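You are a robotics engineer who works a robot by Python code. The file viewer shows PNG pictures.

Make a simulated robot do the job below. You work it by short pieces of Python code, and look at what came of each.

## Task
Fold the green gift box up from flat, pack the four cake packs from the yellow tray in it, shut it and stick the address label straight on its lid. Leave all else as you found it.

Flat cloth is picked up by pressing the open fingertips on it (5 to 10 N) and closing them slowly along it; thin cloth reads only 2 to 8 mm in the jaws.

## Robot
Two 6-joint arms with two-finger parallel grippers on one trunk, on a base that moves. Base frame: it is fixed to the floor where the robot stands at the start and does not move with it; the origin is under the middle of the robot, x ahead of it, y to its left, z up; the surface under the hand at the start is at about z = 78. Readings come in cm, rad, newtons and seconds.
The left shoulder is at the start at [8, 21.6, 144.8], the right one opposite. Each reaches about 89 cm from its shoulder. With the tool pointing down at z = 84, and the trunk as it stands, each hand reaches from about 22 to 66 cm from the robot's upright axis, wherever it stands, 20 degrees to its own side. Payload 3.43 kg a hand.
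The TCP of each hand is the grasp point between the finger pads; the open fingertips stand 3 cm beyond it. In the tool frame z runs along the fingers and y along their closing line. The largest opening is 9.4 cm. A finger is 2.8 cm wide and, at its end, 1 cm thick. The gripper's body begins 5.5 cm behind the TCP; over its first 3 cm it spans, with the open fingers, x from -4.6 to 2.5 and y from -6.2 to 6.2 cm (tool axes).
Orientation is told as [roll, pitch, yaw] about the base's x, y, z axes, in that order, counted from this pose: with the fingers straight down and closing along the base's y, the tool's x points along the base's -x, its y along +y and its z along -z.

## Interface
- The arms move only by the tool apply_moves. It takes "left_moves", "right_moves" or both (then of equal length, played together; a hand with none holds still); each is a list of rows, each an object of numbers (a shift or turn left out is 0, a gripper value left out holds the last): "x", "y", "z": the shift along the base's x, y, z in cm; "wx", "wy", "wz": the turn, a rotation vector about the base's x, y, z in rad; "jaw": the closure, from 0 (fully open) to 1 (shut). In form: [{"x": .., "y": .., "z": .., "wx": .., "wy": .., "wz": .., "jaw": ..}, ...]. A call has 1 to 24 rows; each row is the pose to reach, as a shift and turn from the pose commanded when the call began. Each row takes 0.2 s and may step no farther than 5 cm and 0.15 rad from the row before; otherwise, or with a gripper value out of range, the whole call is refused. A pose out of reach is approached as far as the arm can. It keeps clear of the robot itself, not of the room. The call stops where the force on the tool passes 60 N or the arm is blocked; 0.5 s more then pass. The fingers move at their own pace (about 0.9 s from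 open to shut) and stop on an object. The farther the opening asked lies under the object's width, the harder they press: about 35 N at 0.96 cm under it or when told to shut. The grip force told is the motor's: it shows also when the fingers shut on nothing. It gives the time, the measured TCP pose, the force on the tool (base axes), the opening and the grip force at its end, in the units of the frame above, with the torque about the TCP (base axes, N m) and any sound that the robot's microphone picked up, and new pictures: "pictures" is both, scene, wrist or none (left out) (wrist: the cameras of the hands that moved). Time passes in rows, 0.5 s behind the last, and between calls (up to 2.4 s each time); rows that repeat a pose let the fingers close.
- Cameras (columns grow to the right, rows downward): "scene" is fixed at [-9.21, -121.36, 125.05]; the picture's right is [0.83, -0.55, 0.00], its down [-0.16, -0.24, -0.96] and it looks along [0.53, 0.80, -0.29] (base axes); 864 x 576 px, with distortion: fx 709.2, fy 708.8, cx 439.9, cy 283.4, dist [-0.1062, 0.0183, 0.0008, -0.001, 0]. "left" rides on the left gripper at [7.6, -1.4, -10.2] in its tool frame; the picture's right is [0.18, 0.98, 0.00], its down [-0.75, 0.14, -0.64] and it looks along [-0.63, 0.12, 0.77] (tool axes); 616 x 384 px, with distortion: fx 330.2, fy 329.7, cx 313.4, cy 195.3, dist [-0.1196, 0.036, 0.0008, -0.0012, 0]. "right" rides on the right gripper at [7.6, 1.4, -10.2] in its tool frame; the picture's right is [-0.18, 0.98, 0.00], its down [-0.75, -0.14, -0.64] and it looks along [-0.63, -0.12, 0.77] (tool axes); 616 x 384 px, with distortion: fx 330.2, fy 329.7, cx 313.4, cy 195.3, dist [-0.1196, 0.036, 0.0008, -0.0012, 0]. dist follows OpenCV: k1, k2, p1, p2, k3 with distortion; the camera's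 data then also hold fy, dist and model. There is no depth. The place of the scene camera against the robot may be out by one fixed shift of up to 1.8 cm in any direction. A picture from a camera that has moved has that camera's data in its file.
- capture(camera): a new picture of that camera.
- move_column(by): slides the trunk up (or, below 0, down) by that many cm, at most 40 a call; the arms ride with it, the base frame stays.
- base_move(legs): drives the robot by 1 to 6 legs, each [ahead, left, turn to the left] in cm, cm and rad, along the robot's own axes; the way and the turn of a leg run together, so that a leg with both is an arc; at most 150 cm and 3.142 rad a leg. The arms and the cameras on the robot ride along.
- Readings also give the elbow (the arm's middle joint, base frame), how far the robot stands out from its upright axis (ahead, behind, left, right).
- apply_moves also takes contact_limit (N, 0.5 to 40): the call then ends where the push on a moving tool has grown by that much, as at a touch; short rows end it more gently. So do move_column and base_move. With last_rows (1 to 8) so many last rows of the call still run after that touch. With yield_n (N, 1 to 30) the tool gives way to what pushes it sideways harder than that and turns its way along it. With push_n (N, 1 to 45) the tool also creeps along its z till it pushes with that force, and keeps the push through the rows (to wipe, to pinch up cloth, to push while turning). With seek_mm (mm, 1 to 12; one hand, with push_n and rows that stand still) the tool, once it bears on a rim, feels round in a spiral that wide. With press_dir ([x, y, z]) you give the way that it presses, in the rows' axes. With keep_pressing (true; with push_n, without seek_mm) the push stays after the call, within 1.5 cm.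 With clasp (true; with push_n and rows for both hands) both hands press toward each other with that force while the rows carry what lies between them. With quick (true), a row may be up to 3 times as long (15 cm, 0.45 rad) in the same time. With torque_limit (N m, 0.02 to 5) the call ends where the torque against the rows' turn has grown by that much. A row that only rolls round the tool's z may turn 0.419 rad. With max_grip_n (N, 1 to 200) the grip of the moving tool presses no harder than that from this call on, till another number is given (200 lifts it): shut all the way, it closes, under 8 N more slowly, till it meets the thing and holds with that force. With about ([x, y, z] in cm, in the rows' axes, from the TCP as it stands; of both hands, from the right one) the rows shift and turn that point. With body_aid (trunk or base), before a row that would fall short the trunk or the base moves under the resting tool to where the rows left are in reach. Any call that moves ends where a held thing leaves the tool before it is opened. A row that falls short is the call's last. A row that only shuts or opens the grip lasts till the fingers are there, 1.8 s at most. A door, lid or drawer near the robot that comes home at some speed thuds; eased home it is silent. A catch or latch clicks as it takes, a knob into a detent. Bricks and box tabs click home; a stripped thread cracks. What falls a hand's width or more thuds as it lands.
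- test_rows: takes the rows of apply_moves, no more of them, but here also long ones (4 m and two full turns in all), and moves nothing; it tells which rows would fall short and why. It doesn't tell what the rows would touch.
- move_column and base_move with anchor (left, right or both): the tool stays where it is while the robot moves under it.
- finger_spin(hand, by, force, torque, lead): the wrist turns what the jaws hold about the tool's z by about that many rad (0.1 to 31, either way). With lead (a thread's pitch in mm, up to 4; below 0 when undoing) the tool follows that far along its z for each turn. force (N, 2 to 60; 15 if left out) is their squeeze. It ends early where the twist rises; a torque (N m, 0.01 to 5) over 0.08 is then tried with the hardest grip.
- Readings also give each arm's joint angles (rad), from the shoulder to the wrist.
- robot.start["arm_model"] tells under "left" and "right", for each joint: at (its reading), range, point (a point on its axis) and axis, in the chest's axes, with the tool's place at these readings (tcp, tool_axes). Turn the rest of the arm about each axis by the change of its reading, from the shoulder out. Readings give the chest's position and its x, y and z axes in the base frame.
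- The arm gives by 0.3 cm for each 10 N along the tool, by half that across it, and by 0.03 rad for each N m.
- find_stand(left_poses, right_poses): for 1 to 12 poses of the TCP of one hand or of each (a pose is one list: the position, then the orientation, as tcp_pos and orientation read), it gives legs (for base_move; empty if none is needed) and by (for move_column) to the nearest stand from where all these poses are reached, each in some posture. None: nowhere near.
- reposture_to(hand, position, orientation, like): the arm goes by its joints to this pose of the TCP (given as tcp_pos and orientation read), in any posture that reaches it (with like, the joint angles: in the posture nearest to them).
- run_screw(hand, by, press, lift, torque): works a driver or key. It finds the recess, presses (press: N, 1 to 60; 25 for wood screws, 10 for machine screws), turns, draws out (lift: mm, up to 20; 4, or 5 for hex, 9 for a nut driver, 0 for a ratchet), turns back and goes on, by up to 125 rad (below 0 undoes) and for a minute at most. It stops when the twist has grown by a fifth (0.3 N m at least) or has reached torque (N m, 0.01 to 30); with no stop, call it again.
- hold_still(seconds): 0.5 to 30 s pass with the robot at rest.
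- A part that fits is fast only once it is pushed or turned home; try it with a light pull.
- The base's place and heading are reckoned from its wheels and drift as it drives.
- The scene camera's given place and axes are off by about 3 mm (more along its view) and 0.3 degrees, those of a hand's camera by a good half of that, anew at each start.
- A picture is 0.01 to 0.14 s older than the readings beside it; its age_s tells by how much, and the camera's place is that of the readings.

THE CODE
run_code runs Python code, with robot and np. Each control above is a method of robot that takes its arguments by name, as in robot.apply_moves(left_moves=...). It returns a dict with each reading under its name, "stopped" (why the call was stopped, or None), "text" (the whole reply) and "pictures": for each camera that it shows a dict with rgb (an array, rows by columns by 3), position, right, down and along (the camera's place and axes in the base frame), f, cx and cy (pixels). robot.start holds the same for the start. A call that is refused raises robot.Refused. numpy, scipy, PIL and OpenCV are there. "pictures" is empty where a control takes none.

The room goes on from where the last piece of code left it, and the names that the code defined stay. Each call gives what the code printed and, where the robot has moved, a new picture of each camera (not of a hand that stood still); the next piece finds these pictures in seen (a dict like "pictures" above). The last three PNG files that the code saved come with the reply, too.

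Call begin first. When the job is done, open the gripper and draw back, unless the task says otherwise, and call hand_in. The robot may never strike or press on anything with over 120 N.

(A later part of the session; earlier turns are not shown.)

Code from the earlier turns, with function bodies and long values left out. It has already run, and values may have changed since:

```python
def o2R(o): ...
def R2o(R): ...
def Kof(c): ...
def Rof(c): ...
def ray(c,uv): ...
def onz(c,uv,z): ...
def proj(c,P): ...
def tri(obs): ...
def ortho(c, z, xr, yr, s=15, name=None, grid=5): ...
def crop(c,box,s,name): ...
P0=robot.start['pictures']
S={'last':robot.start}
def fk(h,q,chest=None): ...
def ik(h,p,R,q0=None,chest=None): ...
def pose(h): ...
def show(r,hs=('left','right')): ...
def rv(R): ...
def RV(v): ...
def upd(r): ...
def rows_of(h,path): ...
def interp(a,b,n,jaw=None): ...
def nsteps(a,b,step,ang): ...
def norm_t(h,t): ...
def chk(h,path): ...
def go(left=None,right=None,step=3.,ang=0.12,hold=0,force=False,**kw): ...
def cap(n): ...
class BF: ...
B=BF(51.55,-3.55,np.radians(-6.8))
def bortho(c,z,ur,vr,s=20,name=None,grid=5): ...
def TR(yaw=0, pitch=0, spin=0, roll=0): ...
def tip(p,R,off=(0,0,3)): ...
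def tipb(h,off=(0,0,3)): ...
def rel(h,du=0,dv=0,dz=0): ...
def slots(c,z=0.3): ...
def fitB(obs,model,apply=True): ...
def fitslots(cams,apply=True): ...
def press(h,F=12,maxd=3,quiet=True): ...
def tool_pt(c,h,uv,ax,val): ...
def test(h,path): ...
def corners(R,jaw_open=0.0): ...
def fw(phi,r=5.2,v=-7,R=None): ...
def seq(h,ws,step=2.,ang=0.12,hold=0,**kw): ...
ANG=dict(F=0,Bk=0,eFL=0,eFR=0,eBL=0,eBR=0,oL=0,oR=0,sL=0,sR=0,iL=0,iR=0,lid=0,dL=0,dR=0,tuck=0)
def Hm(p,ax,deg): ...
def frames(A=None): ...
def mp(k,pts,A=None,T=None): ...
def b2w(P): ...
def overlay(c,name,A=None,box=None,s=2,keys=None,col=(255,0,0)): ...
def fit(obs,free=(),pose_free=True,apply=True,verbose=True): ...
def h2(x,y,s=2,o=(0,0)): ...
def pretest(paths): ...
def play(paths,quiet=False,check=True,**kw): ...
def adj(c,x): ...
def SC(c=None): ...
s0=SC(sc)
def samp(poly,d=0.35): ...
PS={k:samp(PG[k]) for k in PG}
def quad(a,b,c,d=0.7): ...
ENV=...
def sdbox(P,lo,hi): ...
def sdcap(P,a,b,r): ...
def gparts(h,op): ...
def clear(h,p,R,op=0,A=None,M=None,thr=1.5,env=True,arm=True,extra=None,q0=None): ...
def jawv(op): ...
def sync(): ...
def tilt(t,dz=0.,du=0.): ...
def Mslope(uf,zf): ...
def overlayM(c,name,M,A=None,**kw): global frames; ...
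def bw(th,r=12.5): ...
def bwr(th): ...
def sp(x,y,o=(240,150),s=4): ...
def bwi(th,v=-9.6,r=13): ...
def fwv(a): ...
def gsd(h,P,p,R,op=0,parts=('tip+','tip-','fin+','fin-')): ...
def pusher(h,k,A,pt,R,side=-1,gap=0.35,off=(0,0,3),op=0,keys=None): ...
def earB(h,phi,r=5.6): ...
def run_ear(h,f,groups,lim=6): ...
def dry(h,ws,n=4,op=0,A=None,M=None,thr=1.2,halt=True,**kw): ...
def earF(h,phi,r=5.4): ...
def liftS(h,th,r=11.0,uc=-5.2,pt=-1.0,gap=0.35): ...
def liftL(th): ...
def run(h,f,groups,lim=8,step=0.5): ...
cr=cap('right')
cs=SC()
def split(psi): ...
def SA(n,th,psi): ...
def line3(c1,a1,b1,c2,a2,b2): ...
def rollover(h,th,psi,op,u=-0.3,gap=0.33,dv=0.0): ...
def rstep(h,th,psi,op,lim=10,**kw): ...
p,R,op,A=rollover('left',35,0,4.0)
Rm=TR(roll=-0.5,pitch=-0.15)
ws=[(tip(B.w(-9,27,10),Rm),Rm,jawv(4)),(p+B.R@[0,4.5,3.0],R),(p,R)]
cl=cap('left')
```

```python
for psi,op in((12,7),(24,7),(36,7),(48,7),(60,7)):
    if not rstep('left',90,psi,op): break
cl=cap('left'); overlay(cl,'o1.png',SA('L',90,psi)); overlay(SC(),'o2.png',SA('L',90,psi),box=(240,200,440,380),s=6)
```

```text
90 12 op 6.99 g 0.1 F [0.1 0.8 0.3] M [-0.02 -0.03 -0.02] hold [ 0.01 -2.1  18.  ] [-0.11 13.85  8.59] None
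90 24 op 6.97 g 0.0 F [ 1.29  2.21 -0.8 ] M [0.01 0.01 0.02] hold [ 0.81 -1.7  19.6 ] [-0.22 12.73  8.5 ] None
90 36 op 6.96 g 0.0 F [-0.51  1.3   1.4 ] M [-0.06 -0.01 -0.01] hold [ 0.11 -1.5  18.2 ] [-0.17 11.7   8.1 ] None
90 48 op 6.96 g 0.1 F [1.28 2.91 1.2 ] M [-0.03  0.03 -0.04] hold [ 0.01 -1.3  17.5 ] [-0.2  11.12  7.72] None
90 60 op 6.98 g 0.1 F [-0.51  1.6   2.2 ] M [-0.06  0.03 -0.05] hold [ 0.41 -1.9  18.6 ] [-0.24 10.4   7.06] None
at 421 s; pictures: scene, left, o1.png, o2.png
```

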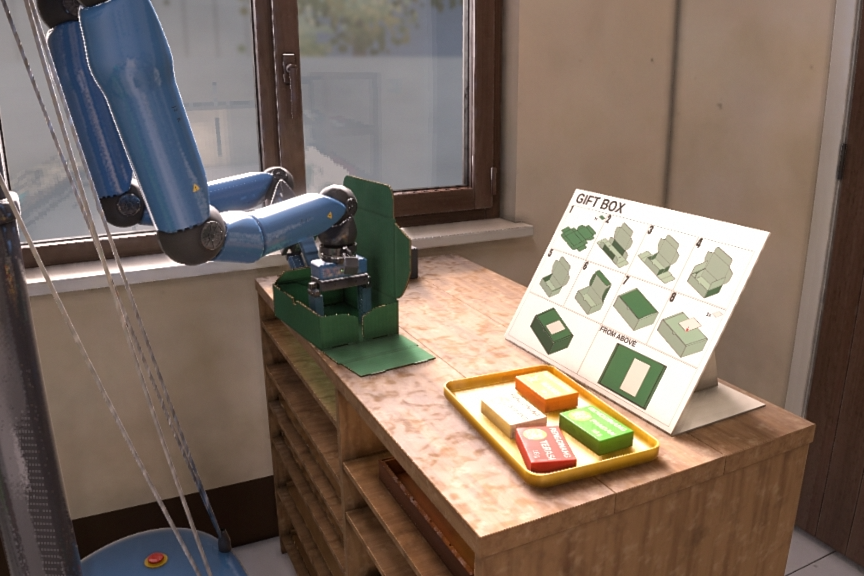

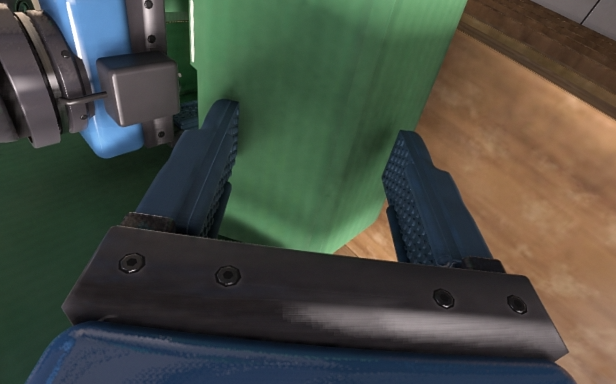

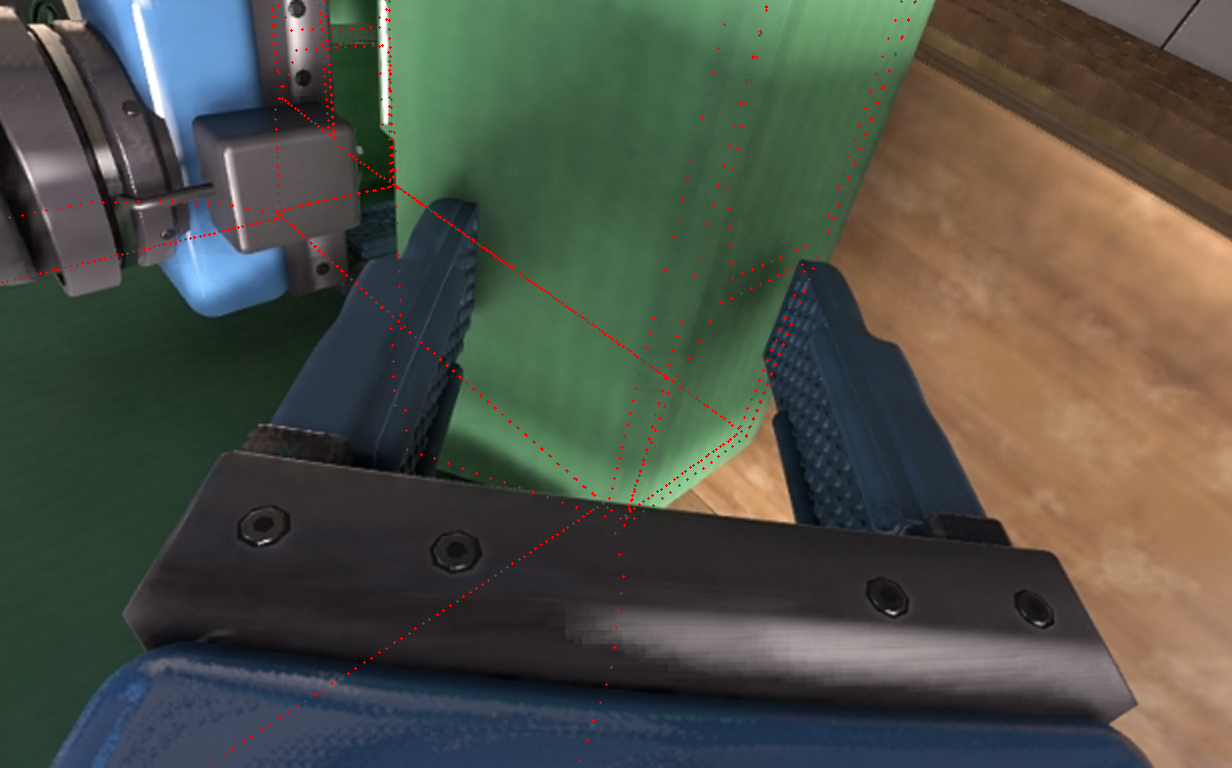

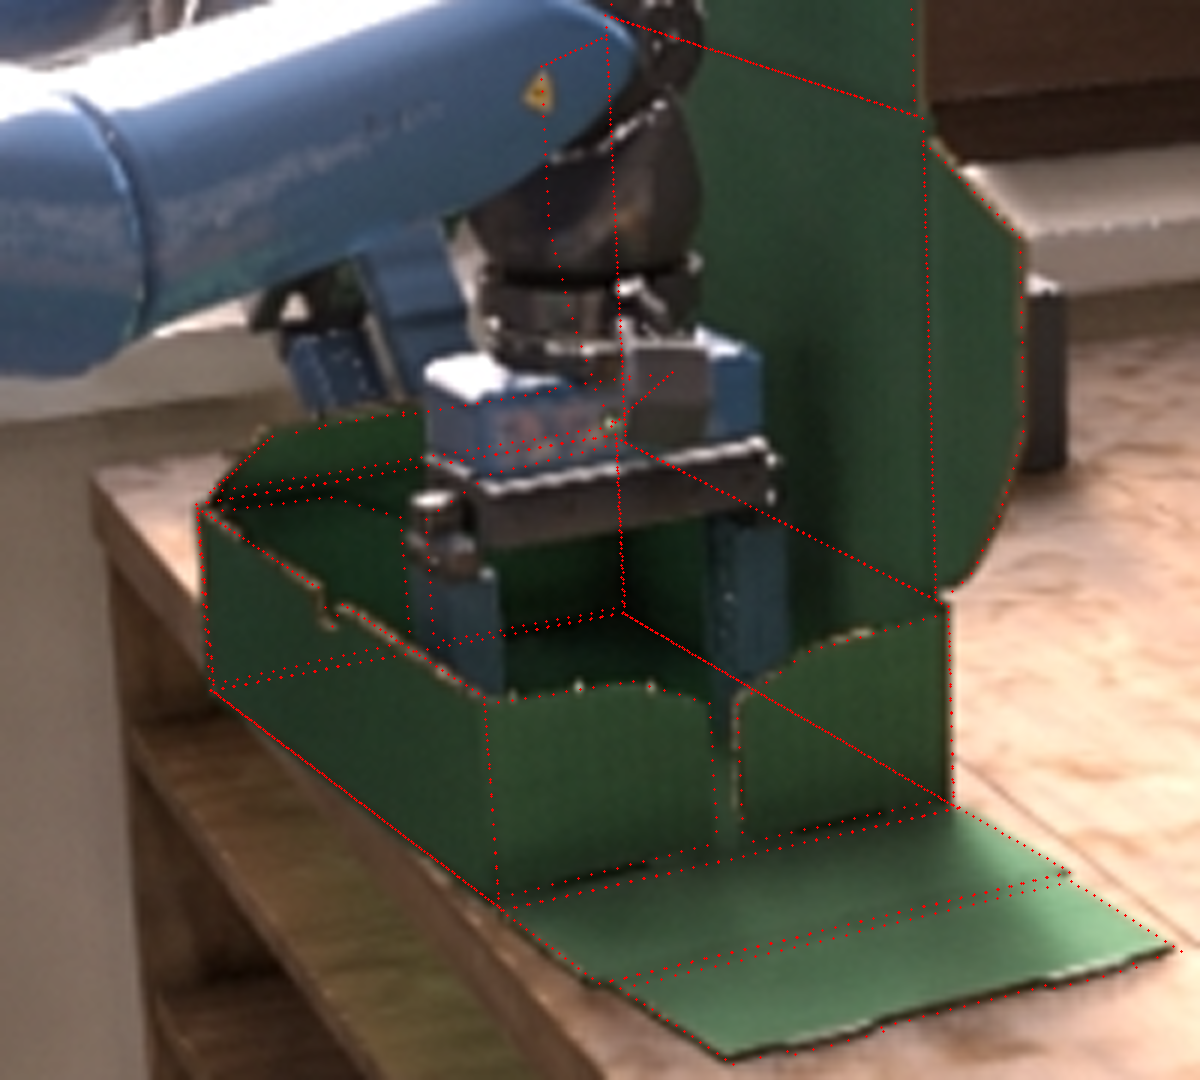

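```python
for psi,op in((75,6.55),(90,6.15),(100,6.15),(110,5.7)):
    if not rstep('left',90,psi,op): break
cl=cap('left'); overlay(cl,'o1.png',SA('L',90,psi)); overlay(SC(),'o2.png',SA('L',90,psi),box=(240,200,440,380),s=6)
```

```text
90 75 op 6.56 g 0.1 F [1.19 1.31 2.7 ] M [-0.11  0.01  0.  ] hold [ 0.51 -2.   19.6 ] [-0.26  9.73  6.58] None
90 90 op 6.19 g 0.5 F [-0.7 -0.8  1.2] M [-0.08 -0.01 -0.03] hold [ 0.71 -1.1  18.2 ] [-0.12  9.38  5.95] None
90 100 op 6.18 g 0.3 F [1.2  0.31 1.9 ] M [-0.07 -0.02  0.04] hold [ 0.5 -0.9 18.3] [-0.06  9.35  5.58] None
90 110 op 5.66 g 0.3 F [-1.1  -0.31  0.5 ] M [-0.05  0.01 -0.03] hold [ 0.41 -1.5  18.9 ] [-0.12  9.43  4.94] None
at 427 s; pictures: scene, left, o1.png, o2.png
```

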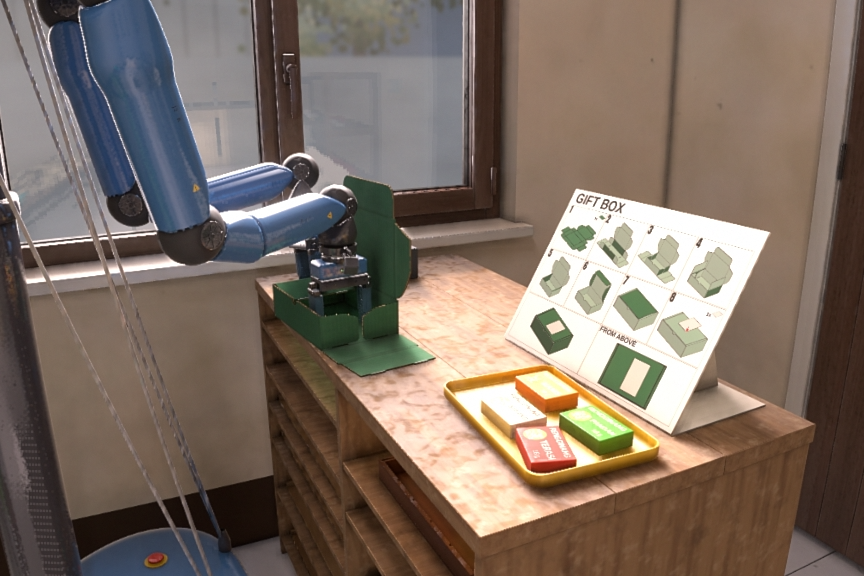

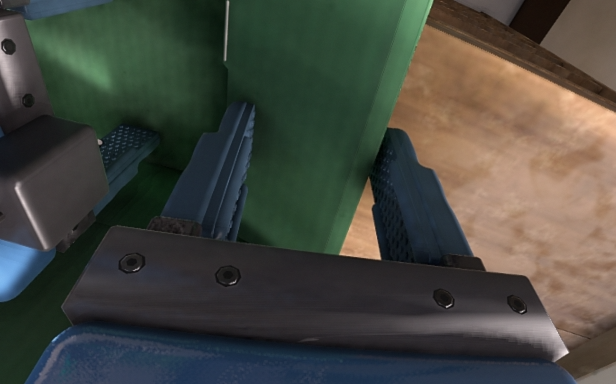

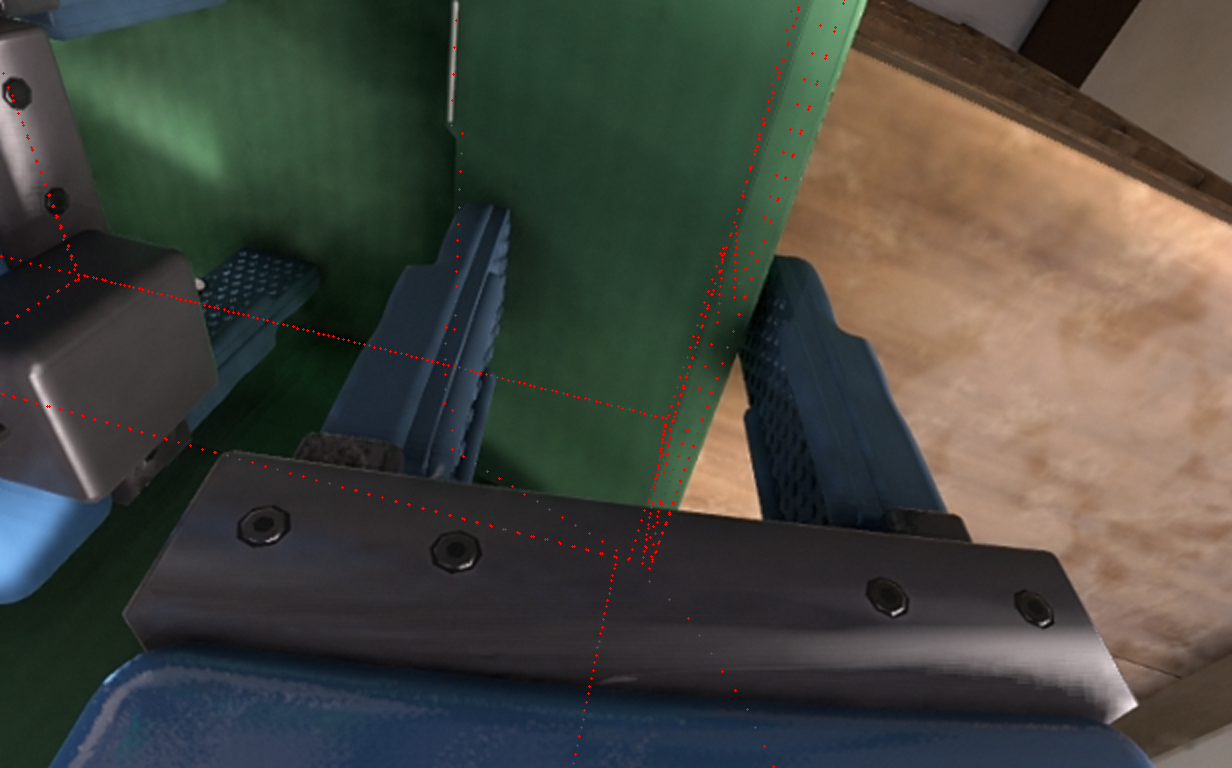

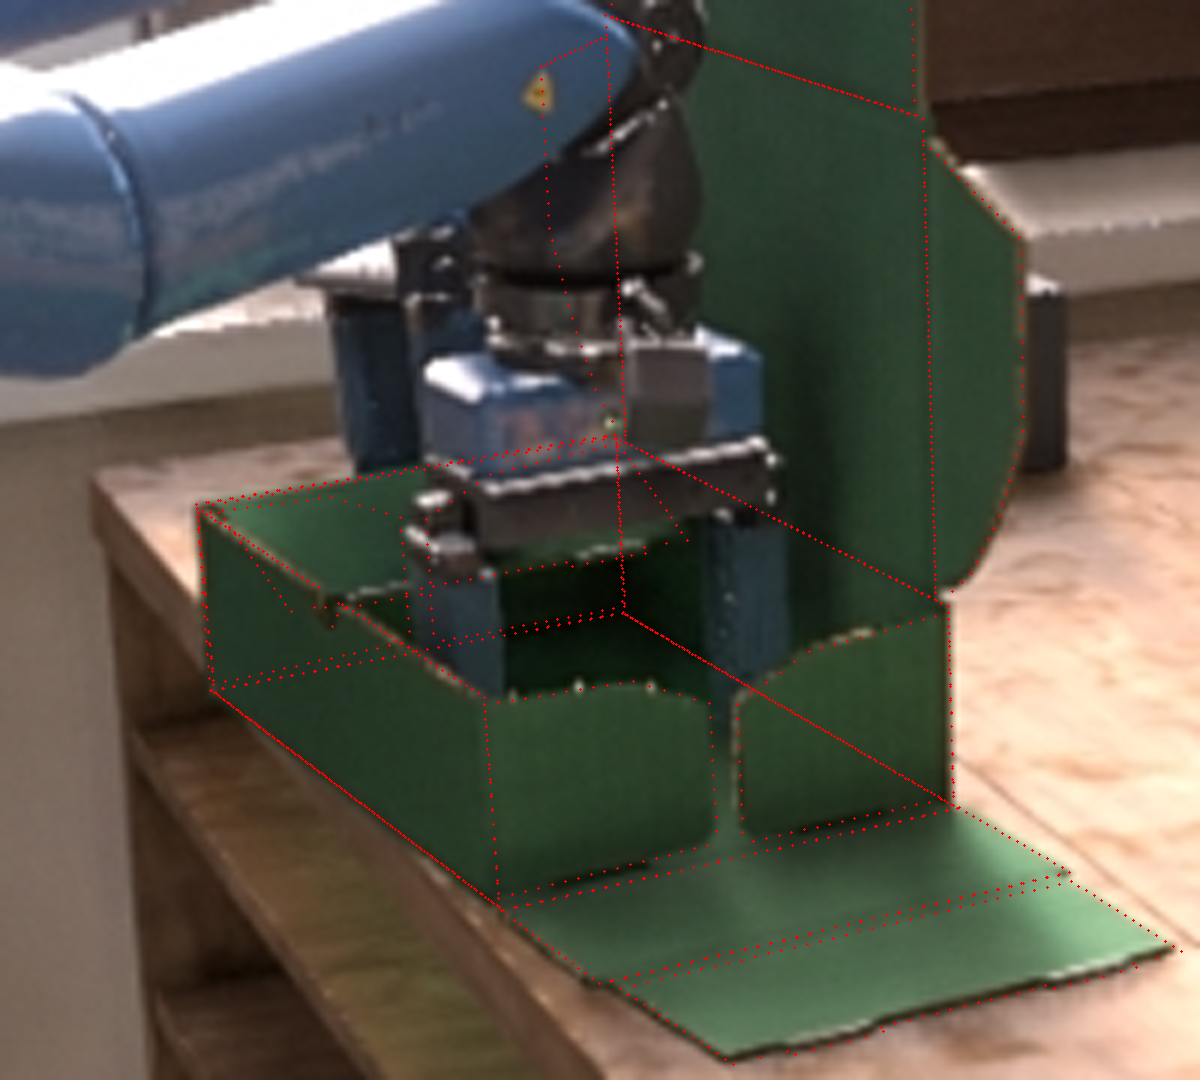

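```python
for psi,op in((124,5.2),(138,4.5),(150,3.75),(160,3.05),(170,2.25)):
    if not rstep('left',90,psi,op): break
cl=cap('left'); overlay(cl,'o1.png',SA('L',90,psi)); overlay(SC(),'o2.png',SA('L',90,psi),box=(240,200,440,380),s=6)
```

```text
90 124 op 5.18 g 0.4 F [-0.19 -1.4   1.5 ] M [-0.11 -0.02 -0.01] hold [ 0.2 -0.8 18.6] [-0.13  9.59  4.19] None
90 138 op 5.02 g 0.2 F [ 0.81 -1.2   2.1 ] M [-0.03 -0.04 -0.02] hold [0.8 0.7 3.1] [-0.    9.69  4.06] stopped in row 4 (left hand): the force on the tool changed by as much as was asked; the commanded pose now lies on the row's line, as far along as the tool got
at 430 s; pictures: scene, left, o1.png, o2.png
```

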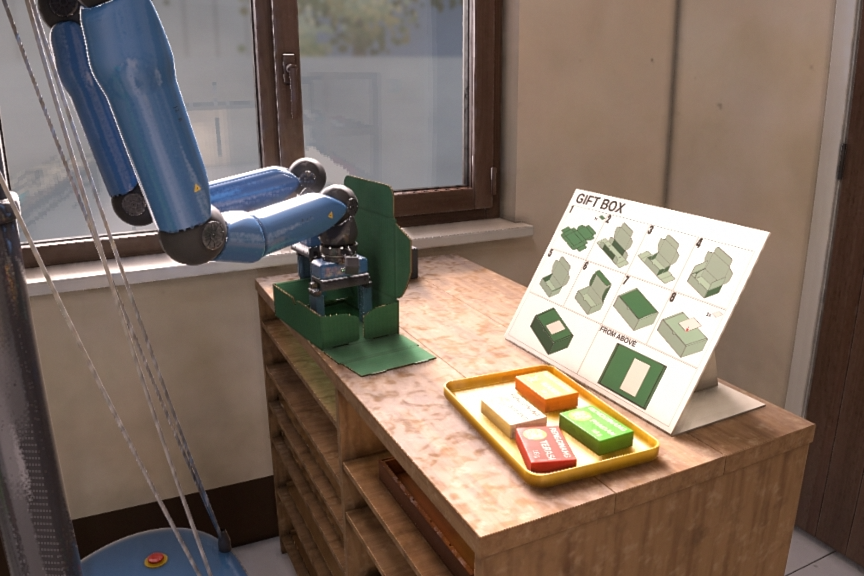

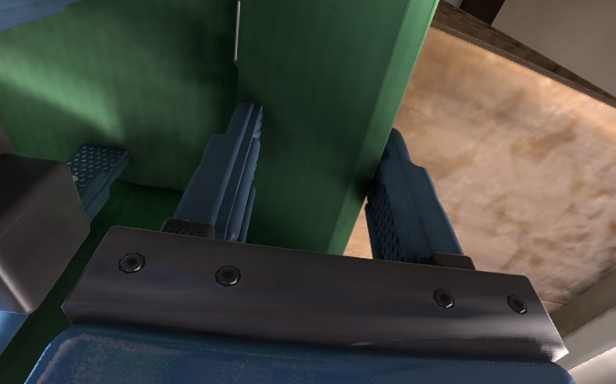

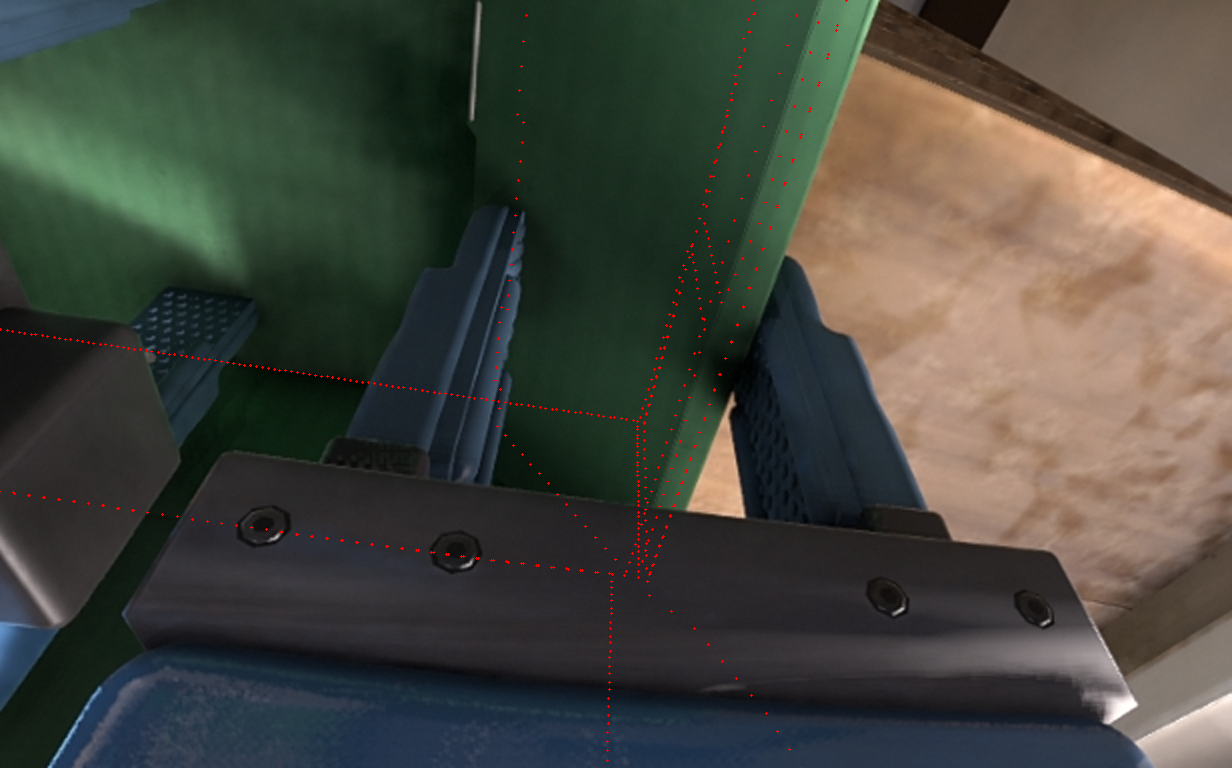

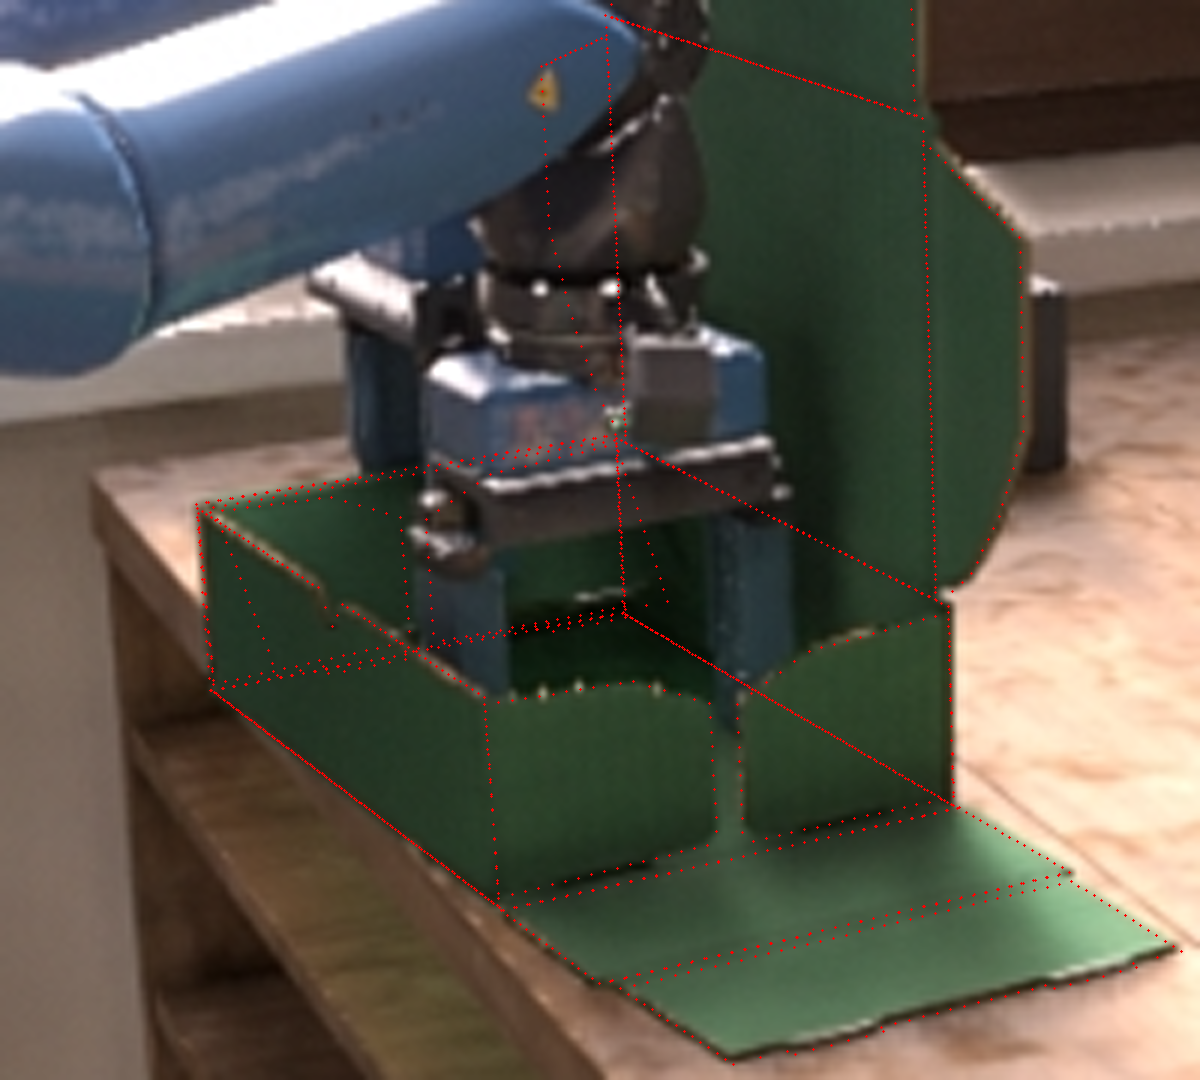

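```python
def gparts(h,op):
    g=op/2; sy=-1 if h=='left' else 1
    return {'tip+':((-1.35,g,0.4),(1.35,g+1,3)),'tip-':((-1.35,-g-1,0.4),(1.35,-g,3)),'fin+':((-1.45,g-0.25,-5.5),(1.45,g+1.55,0.4)),'fin-':((-1.45,-g-1.55,-5.5),(1.45,-g+0.25,0.4)),
     'body':((-2.5,-6.2,-11),(2.5,6.2,-5.5)),'bump':((-4.6,-2,-10),(-2.5,2,-6)),'flange':((-3.6,-3.6,-17),(3.6,3.6,-11)),'cam':((6,sy*1.4-2.3,-13.6),(10.4,sy*1.4+2.3,-9))}
sync()
r=go(right=(rel('right',dz=-0.6),),hold=2,quiet=True); print(r['right_contact_force'],tipb('right'))
def pstep(h,vo,zo,tilt,op,u=-0.2,lim=10,hold=3):
    sg=1 if h=='left' else -1; o='left' if h=='right' else 'right'
    R=TR(roll=-sg*np.radians(tilt)); p=tip(B.w(u,sg*vo,zo),R,(0,sg*op/2,3))
    r=seq(h,[(p,R,jawv(op))],step=0.35,ang=0.05,hold=hold,quiet=True,contact_limit=lim)
    opm=r[h+'_opening']
    print((vo,zo,tilt,op),'op',opm,'g',r[h+'_grip_force'],'F',B.R.T@r[h+'_contact_force'],'hold',B.R.T@r[o+'_contact_force'],'out',tipb(h,(0,sg*opm/2,3)),'STOP' if r['stopped'] else '')
    return not r['stopped']
for a in((12.15,4.3,12,5.0),(12.1,3.1,12,5.0),(12.12,2.5,7,4.35),(12.25,2.3,0,3.8)):
    if not pstep('left',*a): break
cl=cap('left'); overlay(cl,'o1.png',SA('L',90,150))
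```

```text
[-1.9, -0.3, 17.6] [ 0.26 -2.62  0.19]
(12.15, 4.3, 12, 5.0) op 5.03 g 0.5 F [-0.4  0.5  1.1] hold [ 0.2  0.2 16.7] out [-0.36 12.25  4.19] 
(12.1, 3.1, 12, 5.0) op 5.04 g 0.4 F [ 0.6 -0.9  0.8] hold [ 0.2  0.1 16.2] out [-0.31 12.25  3.1 ] 
(12.12, 2.5, 7, 4.35) op 4.36 g 1.1 F [-0.19 -1.8   1.5 ] hold [-0.7  0.8 15.9] out [-0.33 12.13  2.43] 
(12.25, 2.3, 0, 3.8) op 3.78 g 2.1 F [1.7  0.61 3.2 ] hold [-1.    0.49 17.4 ] out [-0.32 12.31  2.34]
at 438 s; pictures: scene, left, o1.png
```

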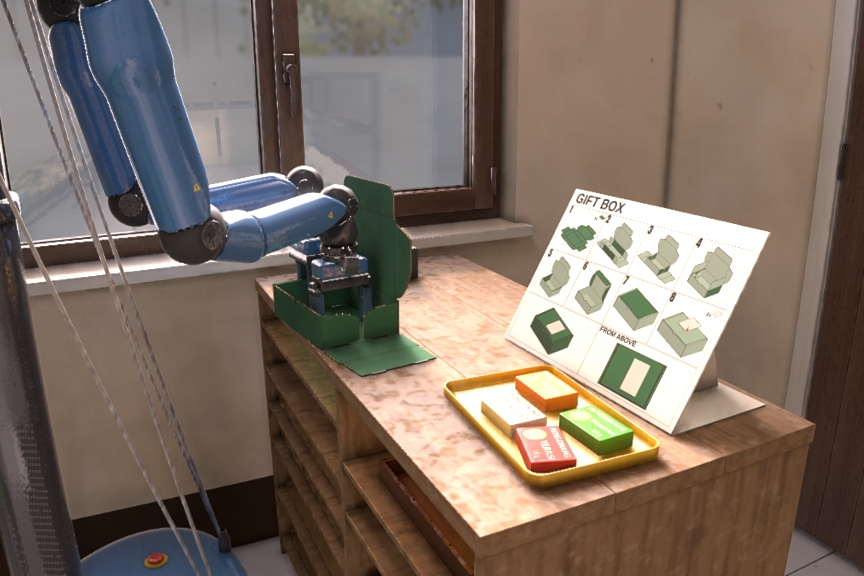

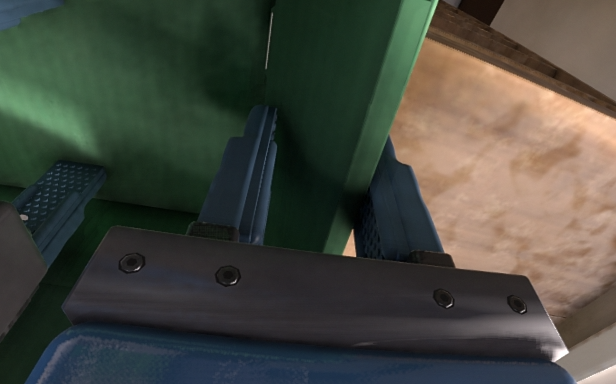

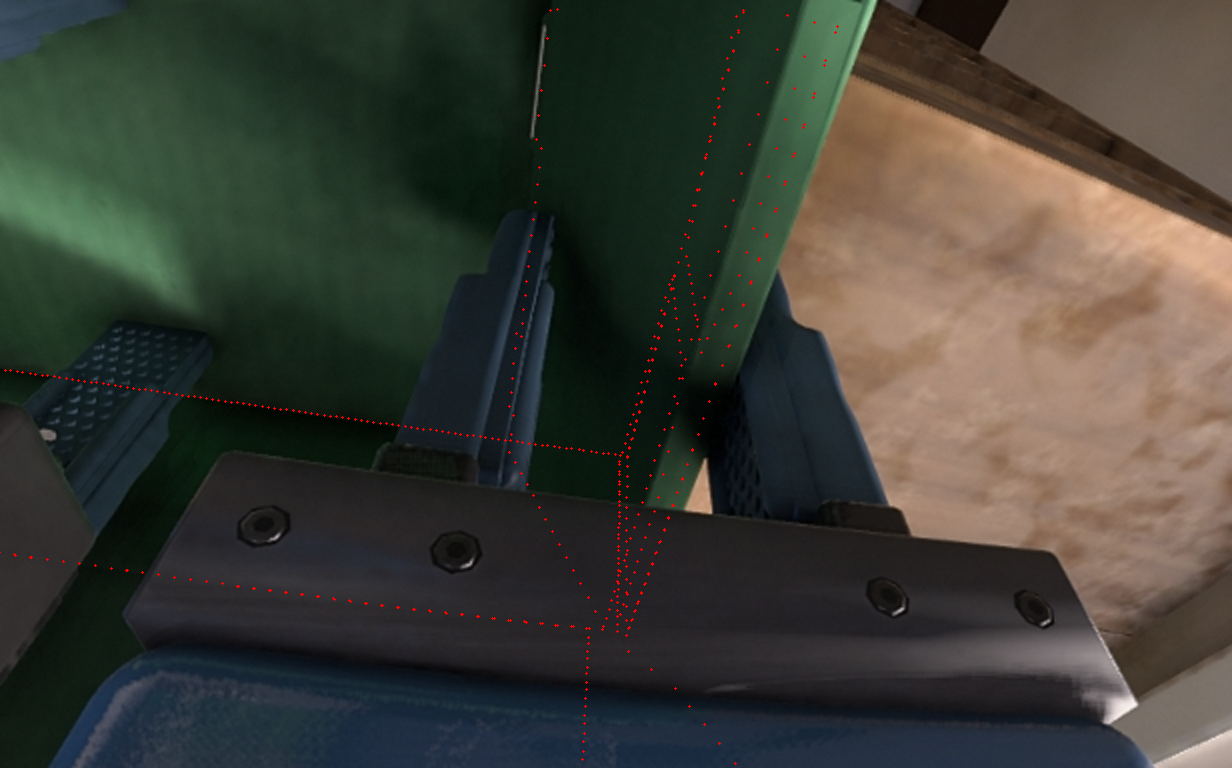

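```python
for a in((12.2,2.0,0,3.1),(12.2,1.7,0,2.5),(12.2,1.5,0,2.0),(12.2,1.5,0,1.6)):
    if not pstep('left',*a): break
print(S['last']['text'][-300:])
cl=cap('left'); overlay(cl,'o1.png',SA('L',90,176)); overlay(SC(),'o2.png',SA('L',90,176),box=(240,200,440,380),s=6)
```

```text
(12.2, 2.0, 0, 3.1) op 3.05 g 0.9 F [-0.79 -1.    1.5 ] hold [-0.9 -0.7 16.2] out [-0.39 12.13  1.96] 
(12.2, 1.7, 0, 2.5) op 2.74 g 10.8 F [-1.98 -3.51  6.6 ] hold [ 0.19  1.2  14.6 ] out [-0.38 12.19  1.92] 
(12.2, 1.5, 0, 2.0) op 2.59 g 15.5 F [-3.96 -7.52 10.6 ] hold [ 2.1   0.81 15.4 ] out [-0.3  12.12  1.77] 
(12.2, 1.5, 0, 1.6) op 2.55 g 17.0 F [ -3.04 -10.72   8.5 ] hold [ 0.39  2.7  15.1 ] out [-0.3  12.11  1.78] 
ints allow a turn about the tool's z of: [3.316, -2.618]
trunk travel left (down, up): [-71.3, 12.7]
robot x, y, heading: [0.28, -0.31, -0.0]
stands out: [51.2, 33.2, 30.4, 30.9]
chest position: [-0.27, -0.13, 138.07]
chest axes: [[1.0, -0.0001, 0.0021], [0.0001, 1.0, 0.001], [-0.0021, -0.001, 1.0]]
at 442 s; pictures: scene, left, o1.png, o2.png
```

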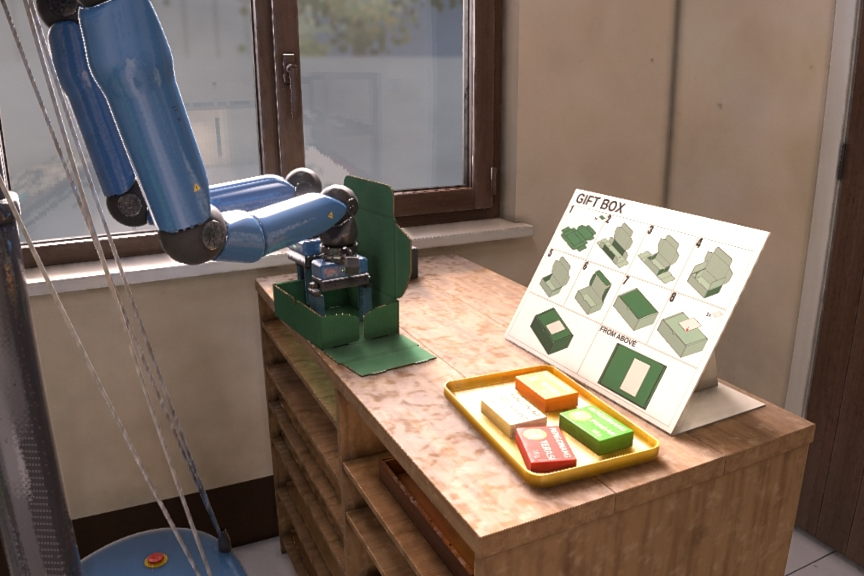

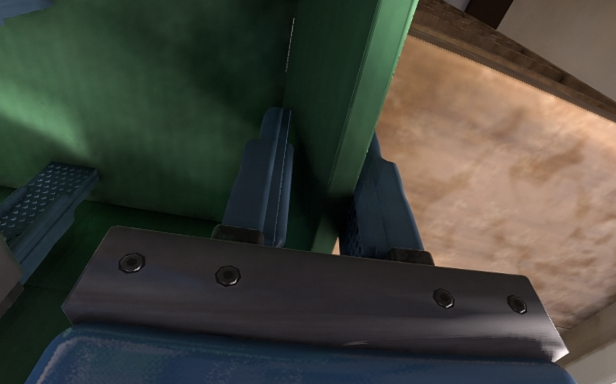

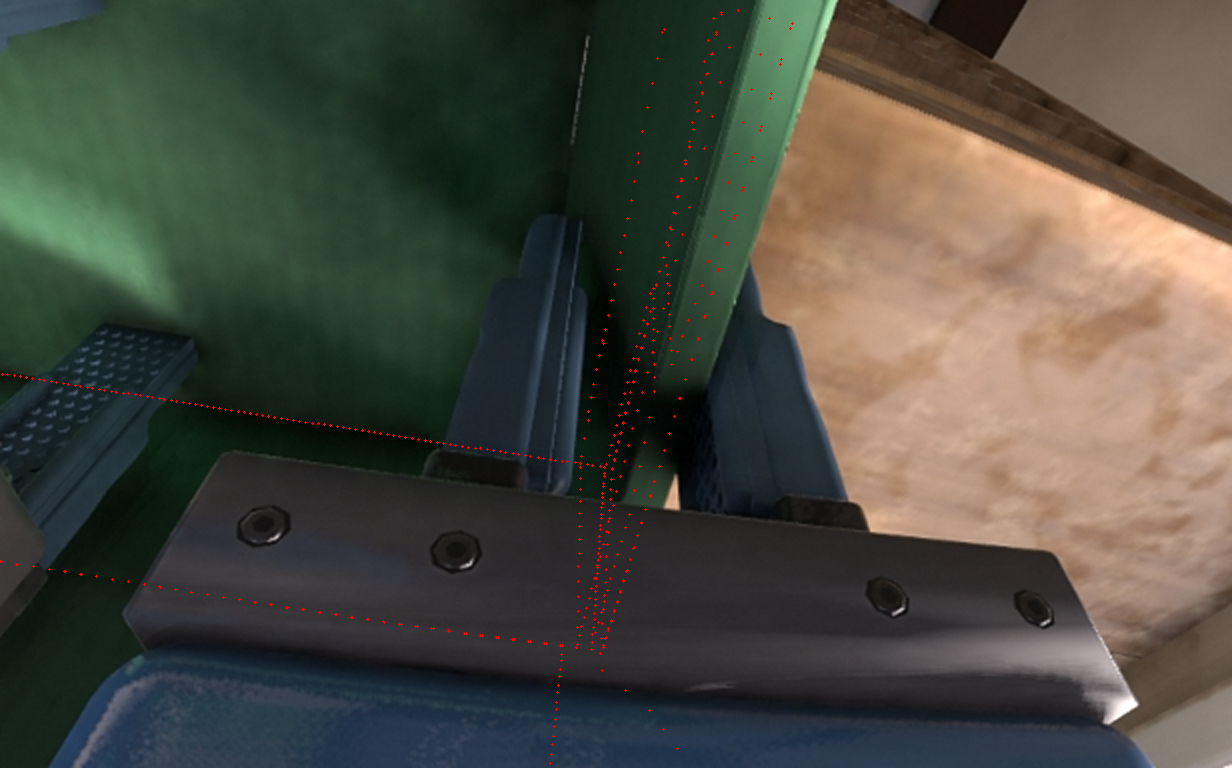

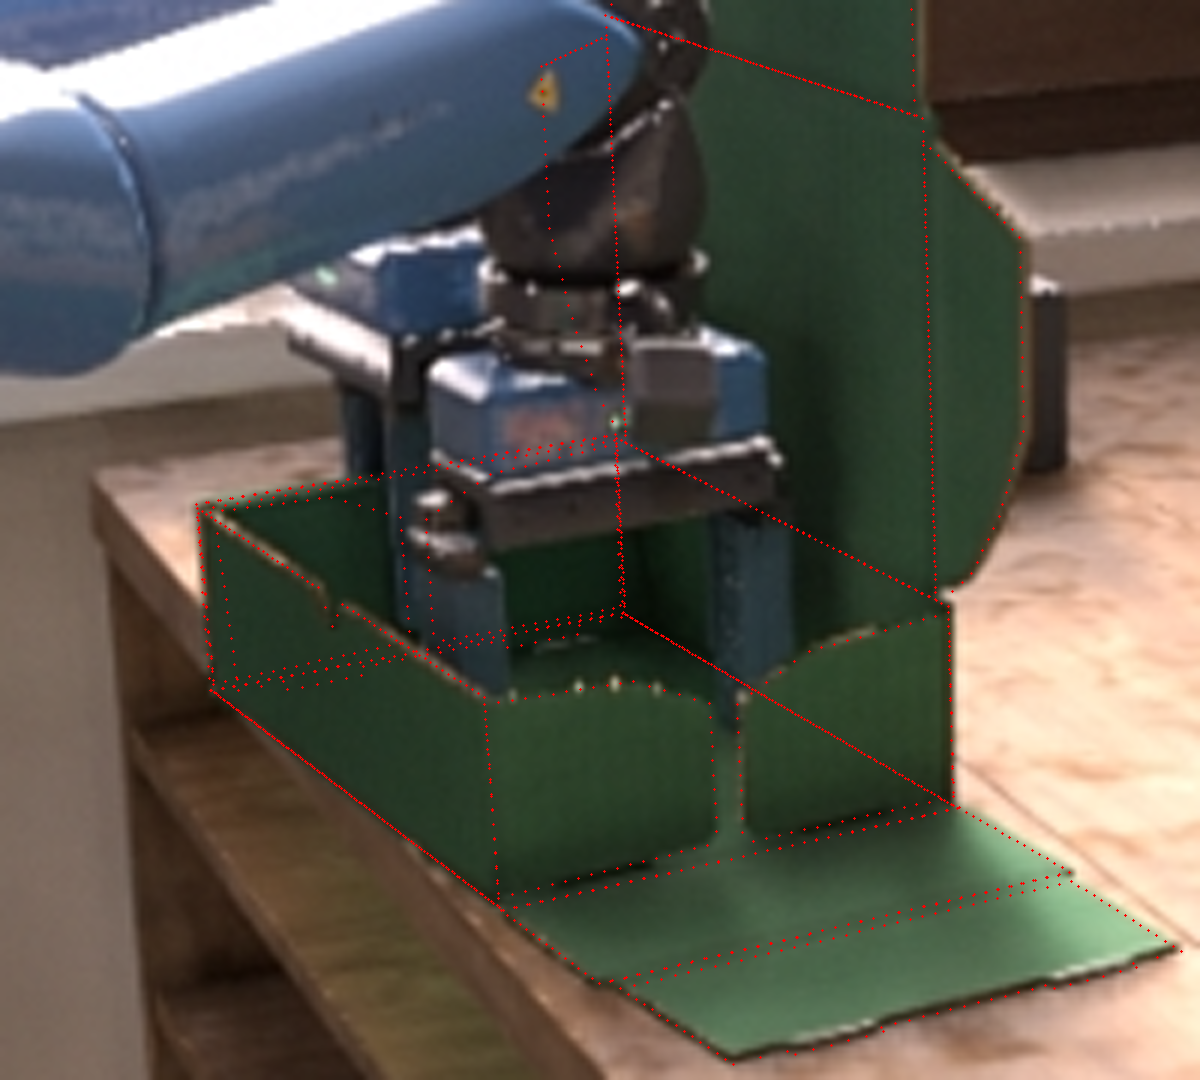

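```python
def st(h):
    r=S['last'];o='left' if h=='right' else 'right';sg=1 if h=='left' else -1;opm=r[h+'_opening']
    print('op',opm,'g',r[h+'_grip_force'],'F',B.R.T@r[h+'_contact_force'],'M',B.R.T@r[h+'_moment'],'hold',B.R.T@r[o+'_contact_force'],'out',tipb(h,(0,sg*opm/2,3)),'STOP' if r['stopped'] else '')
for i in range(3):
    go(left=(rel('left',dz=0.2),),hold=3,quiet=True); st('left')
cl=cap('left'); crop(cl,(180,0,480,270),4,'o1.png')
```

```text
op 2.54 g 16.5 F [ -2.84 -11.42   7.5 ] M [-0.87  0.12 -0.16] hold [ 0.69  2.   14.6 ] out [-0.3  12.12  1.78] 
op 2.36 g 16.9 F [-2.96 -7.52  3.4 ] M [-0.84  0.05 -0.03] hold [ 0.2  0.7 15.2] out [-0.29 12.32  1.91] 
op 2.09 g 16.6 F [-0.06 -6.6   0.8 ] M [-0.73  0.08 -0.04] hold [ 0.08  2.9  14.4 ] out [-0.2  12.21  2.07]
at 445 s; pictures: scene, left, o1.png
```

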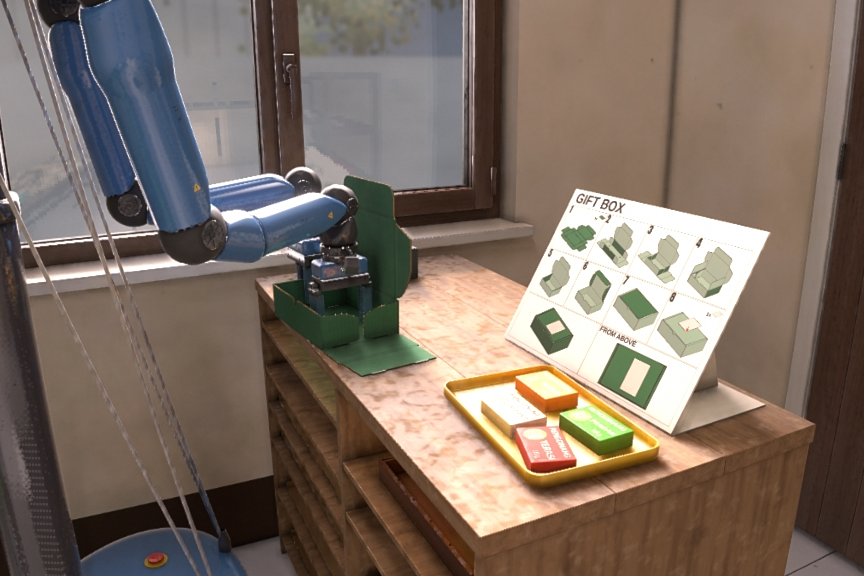

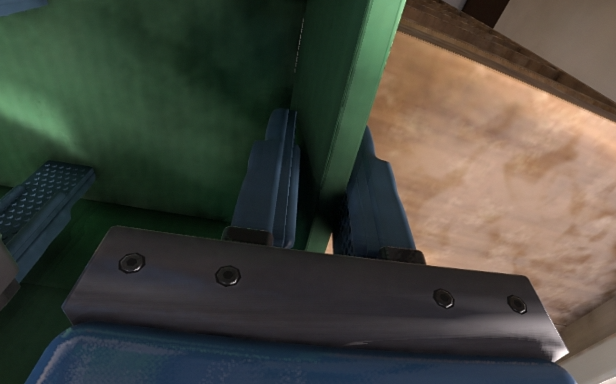

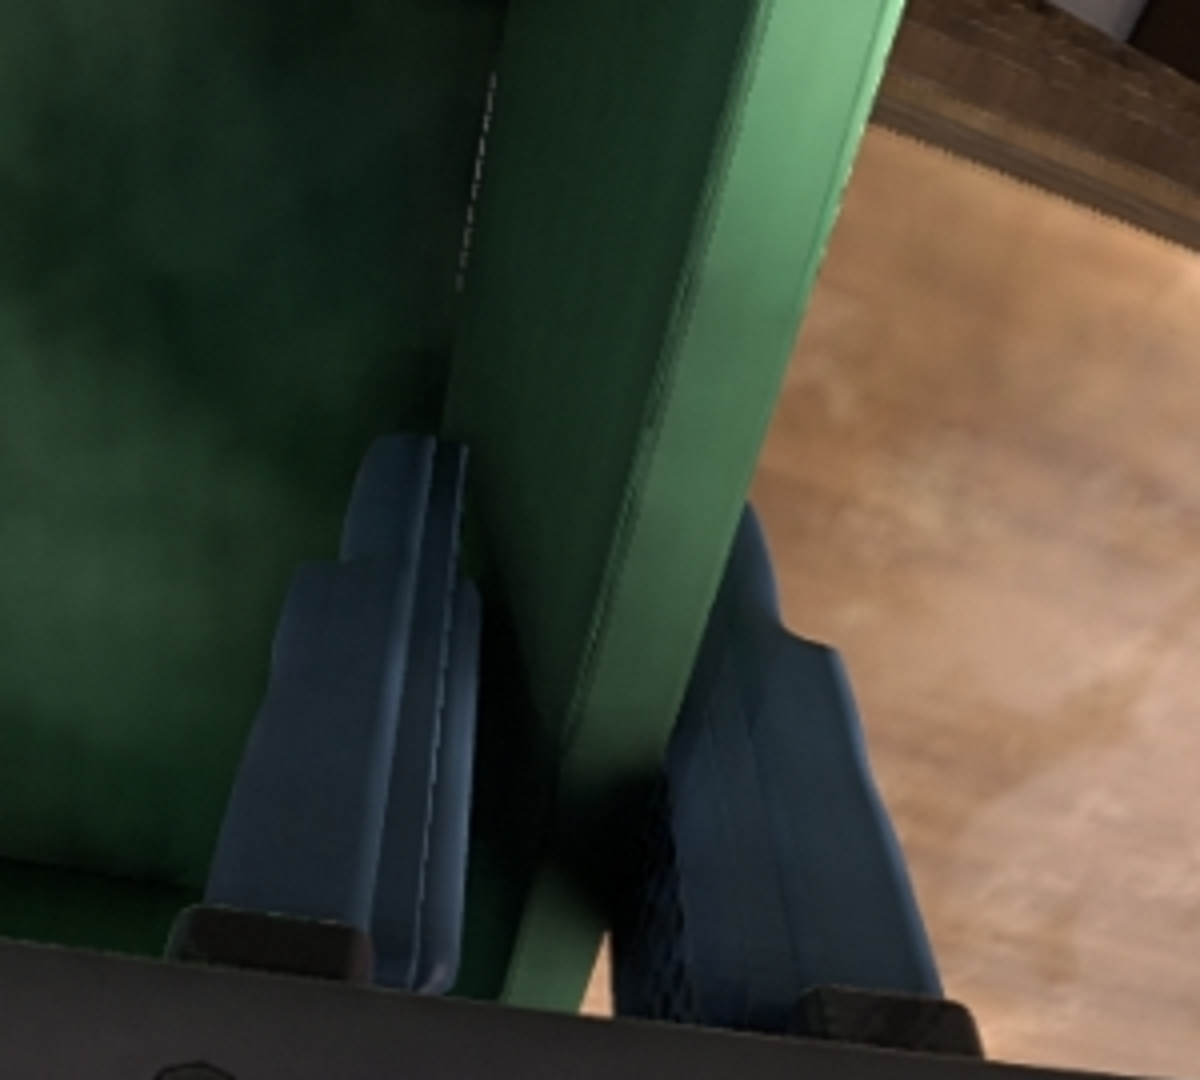

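```python
go(left=(rel('left',dz=0.1),None,jawv(0.8)),hold=5,quiet=True,max_grip_n=20); st('left')
for i in range(2):
    if S['last']['left_opening']<1.45: break
    go(left=(rel('left',dz=0.12),),hold=4,quiet=True); st('left')
cl=cap('left'); crop(cl,(180,0,480,270),4,'o1.png')
```

```text
op 1.59 g 18.1 F [-1.19 -2.21 -0.7 ] M [-0.58 -0.01 -0.09] hold [-0.3  0.6 17. ] out [-0.24 11.97  2.09] 
op 1.46 g 18.0 F [ 0.81 -1.5  -4.2 ] M [-0.34 -0.06 -0.12] hold [-1.2   0.69 17.4 ] out [-0.25 11.98  2.12] 
op 1.45 g 18.0 F [ 0.09  1.3  -6.6 ] M [-0.23 -0.13 -0.15] hold [-1.4  -0.61 17.5 ] out [-0.31 12.13  2.04]
at 449 s; pictures: scene, left, o1.png
```

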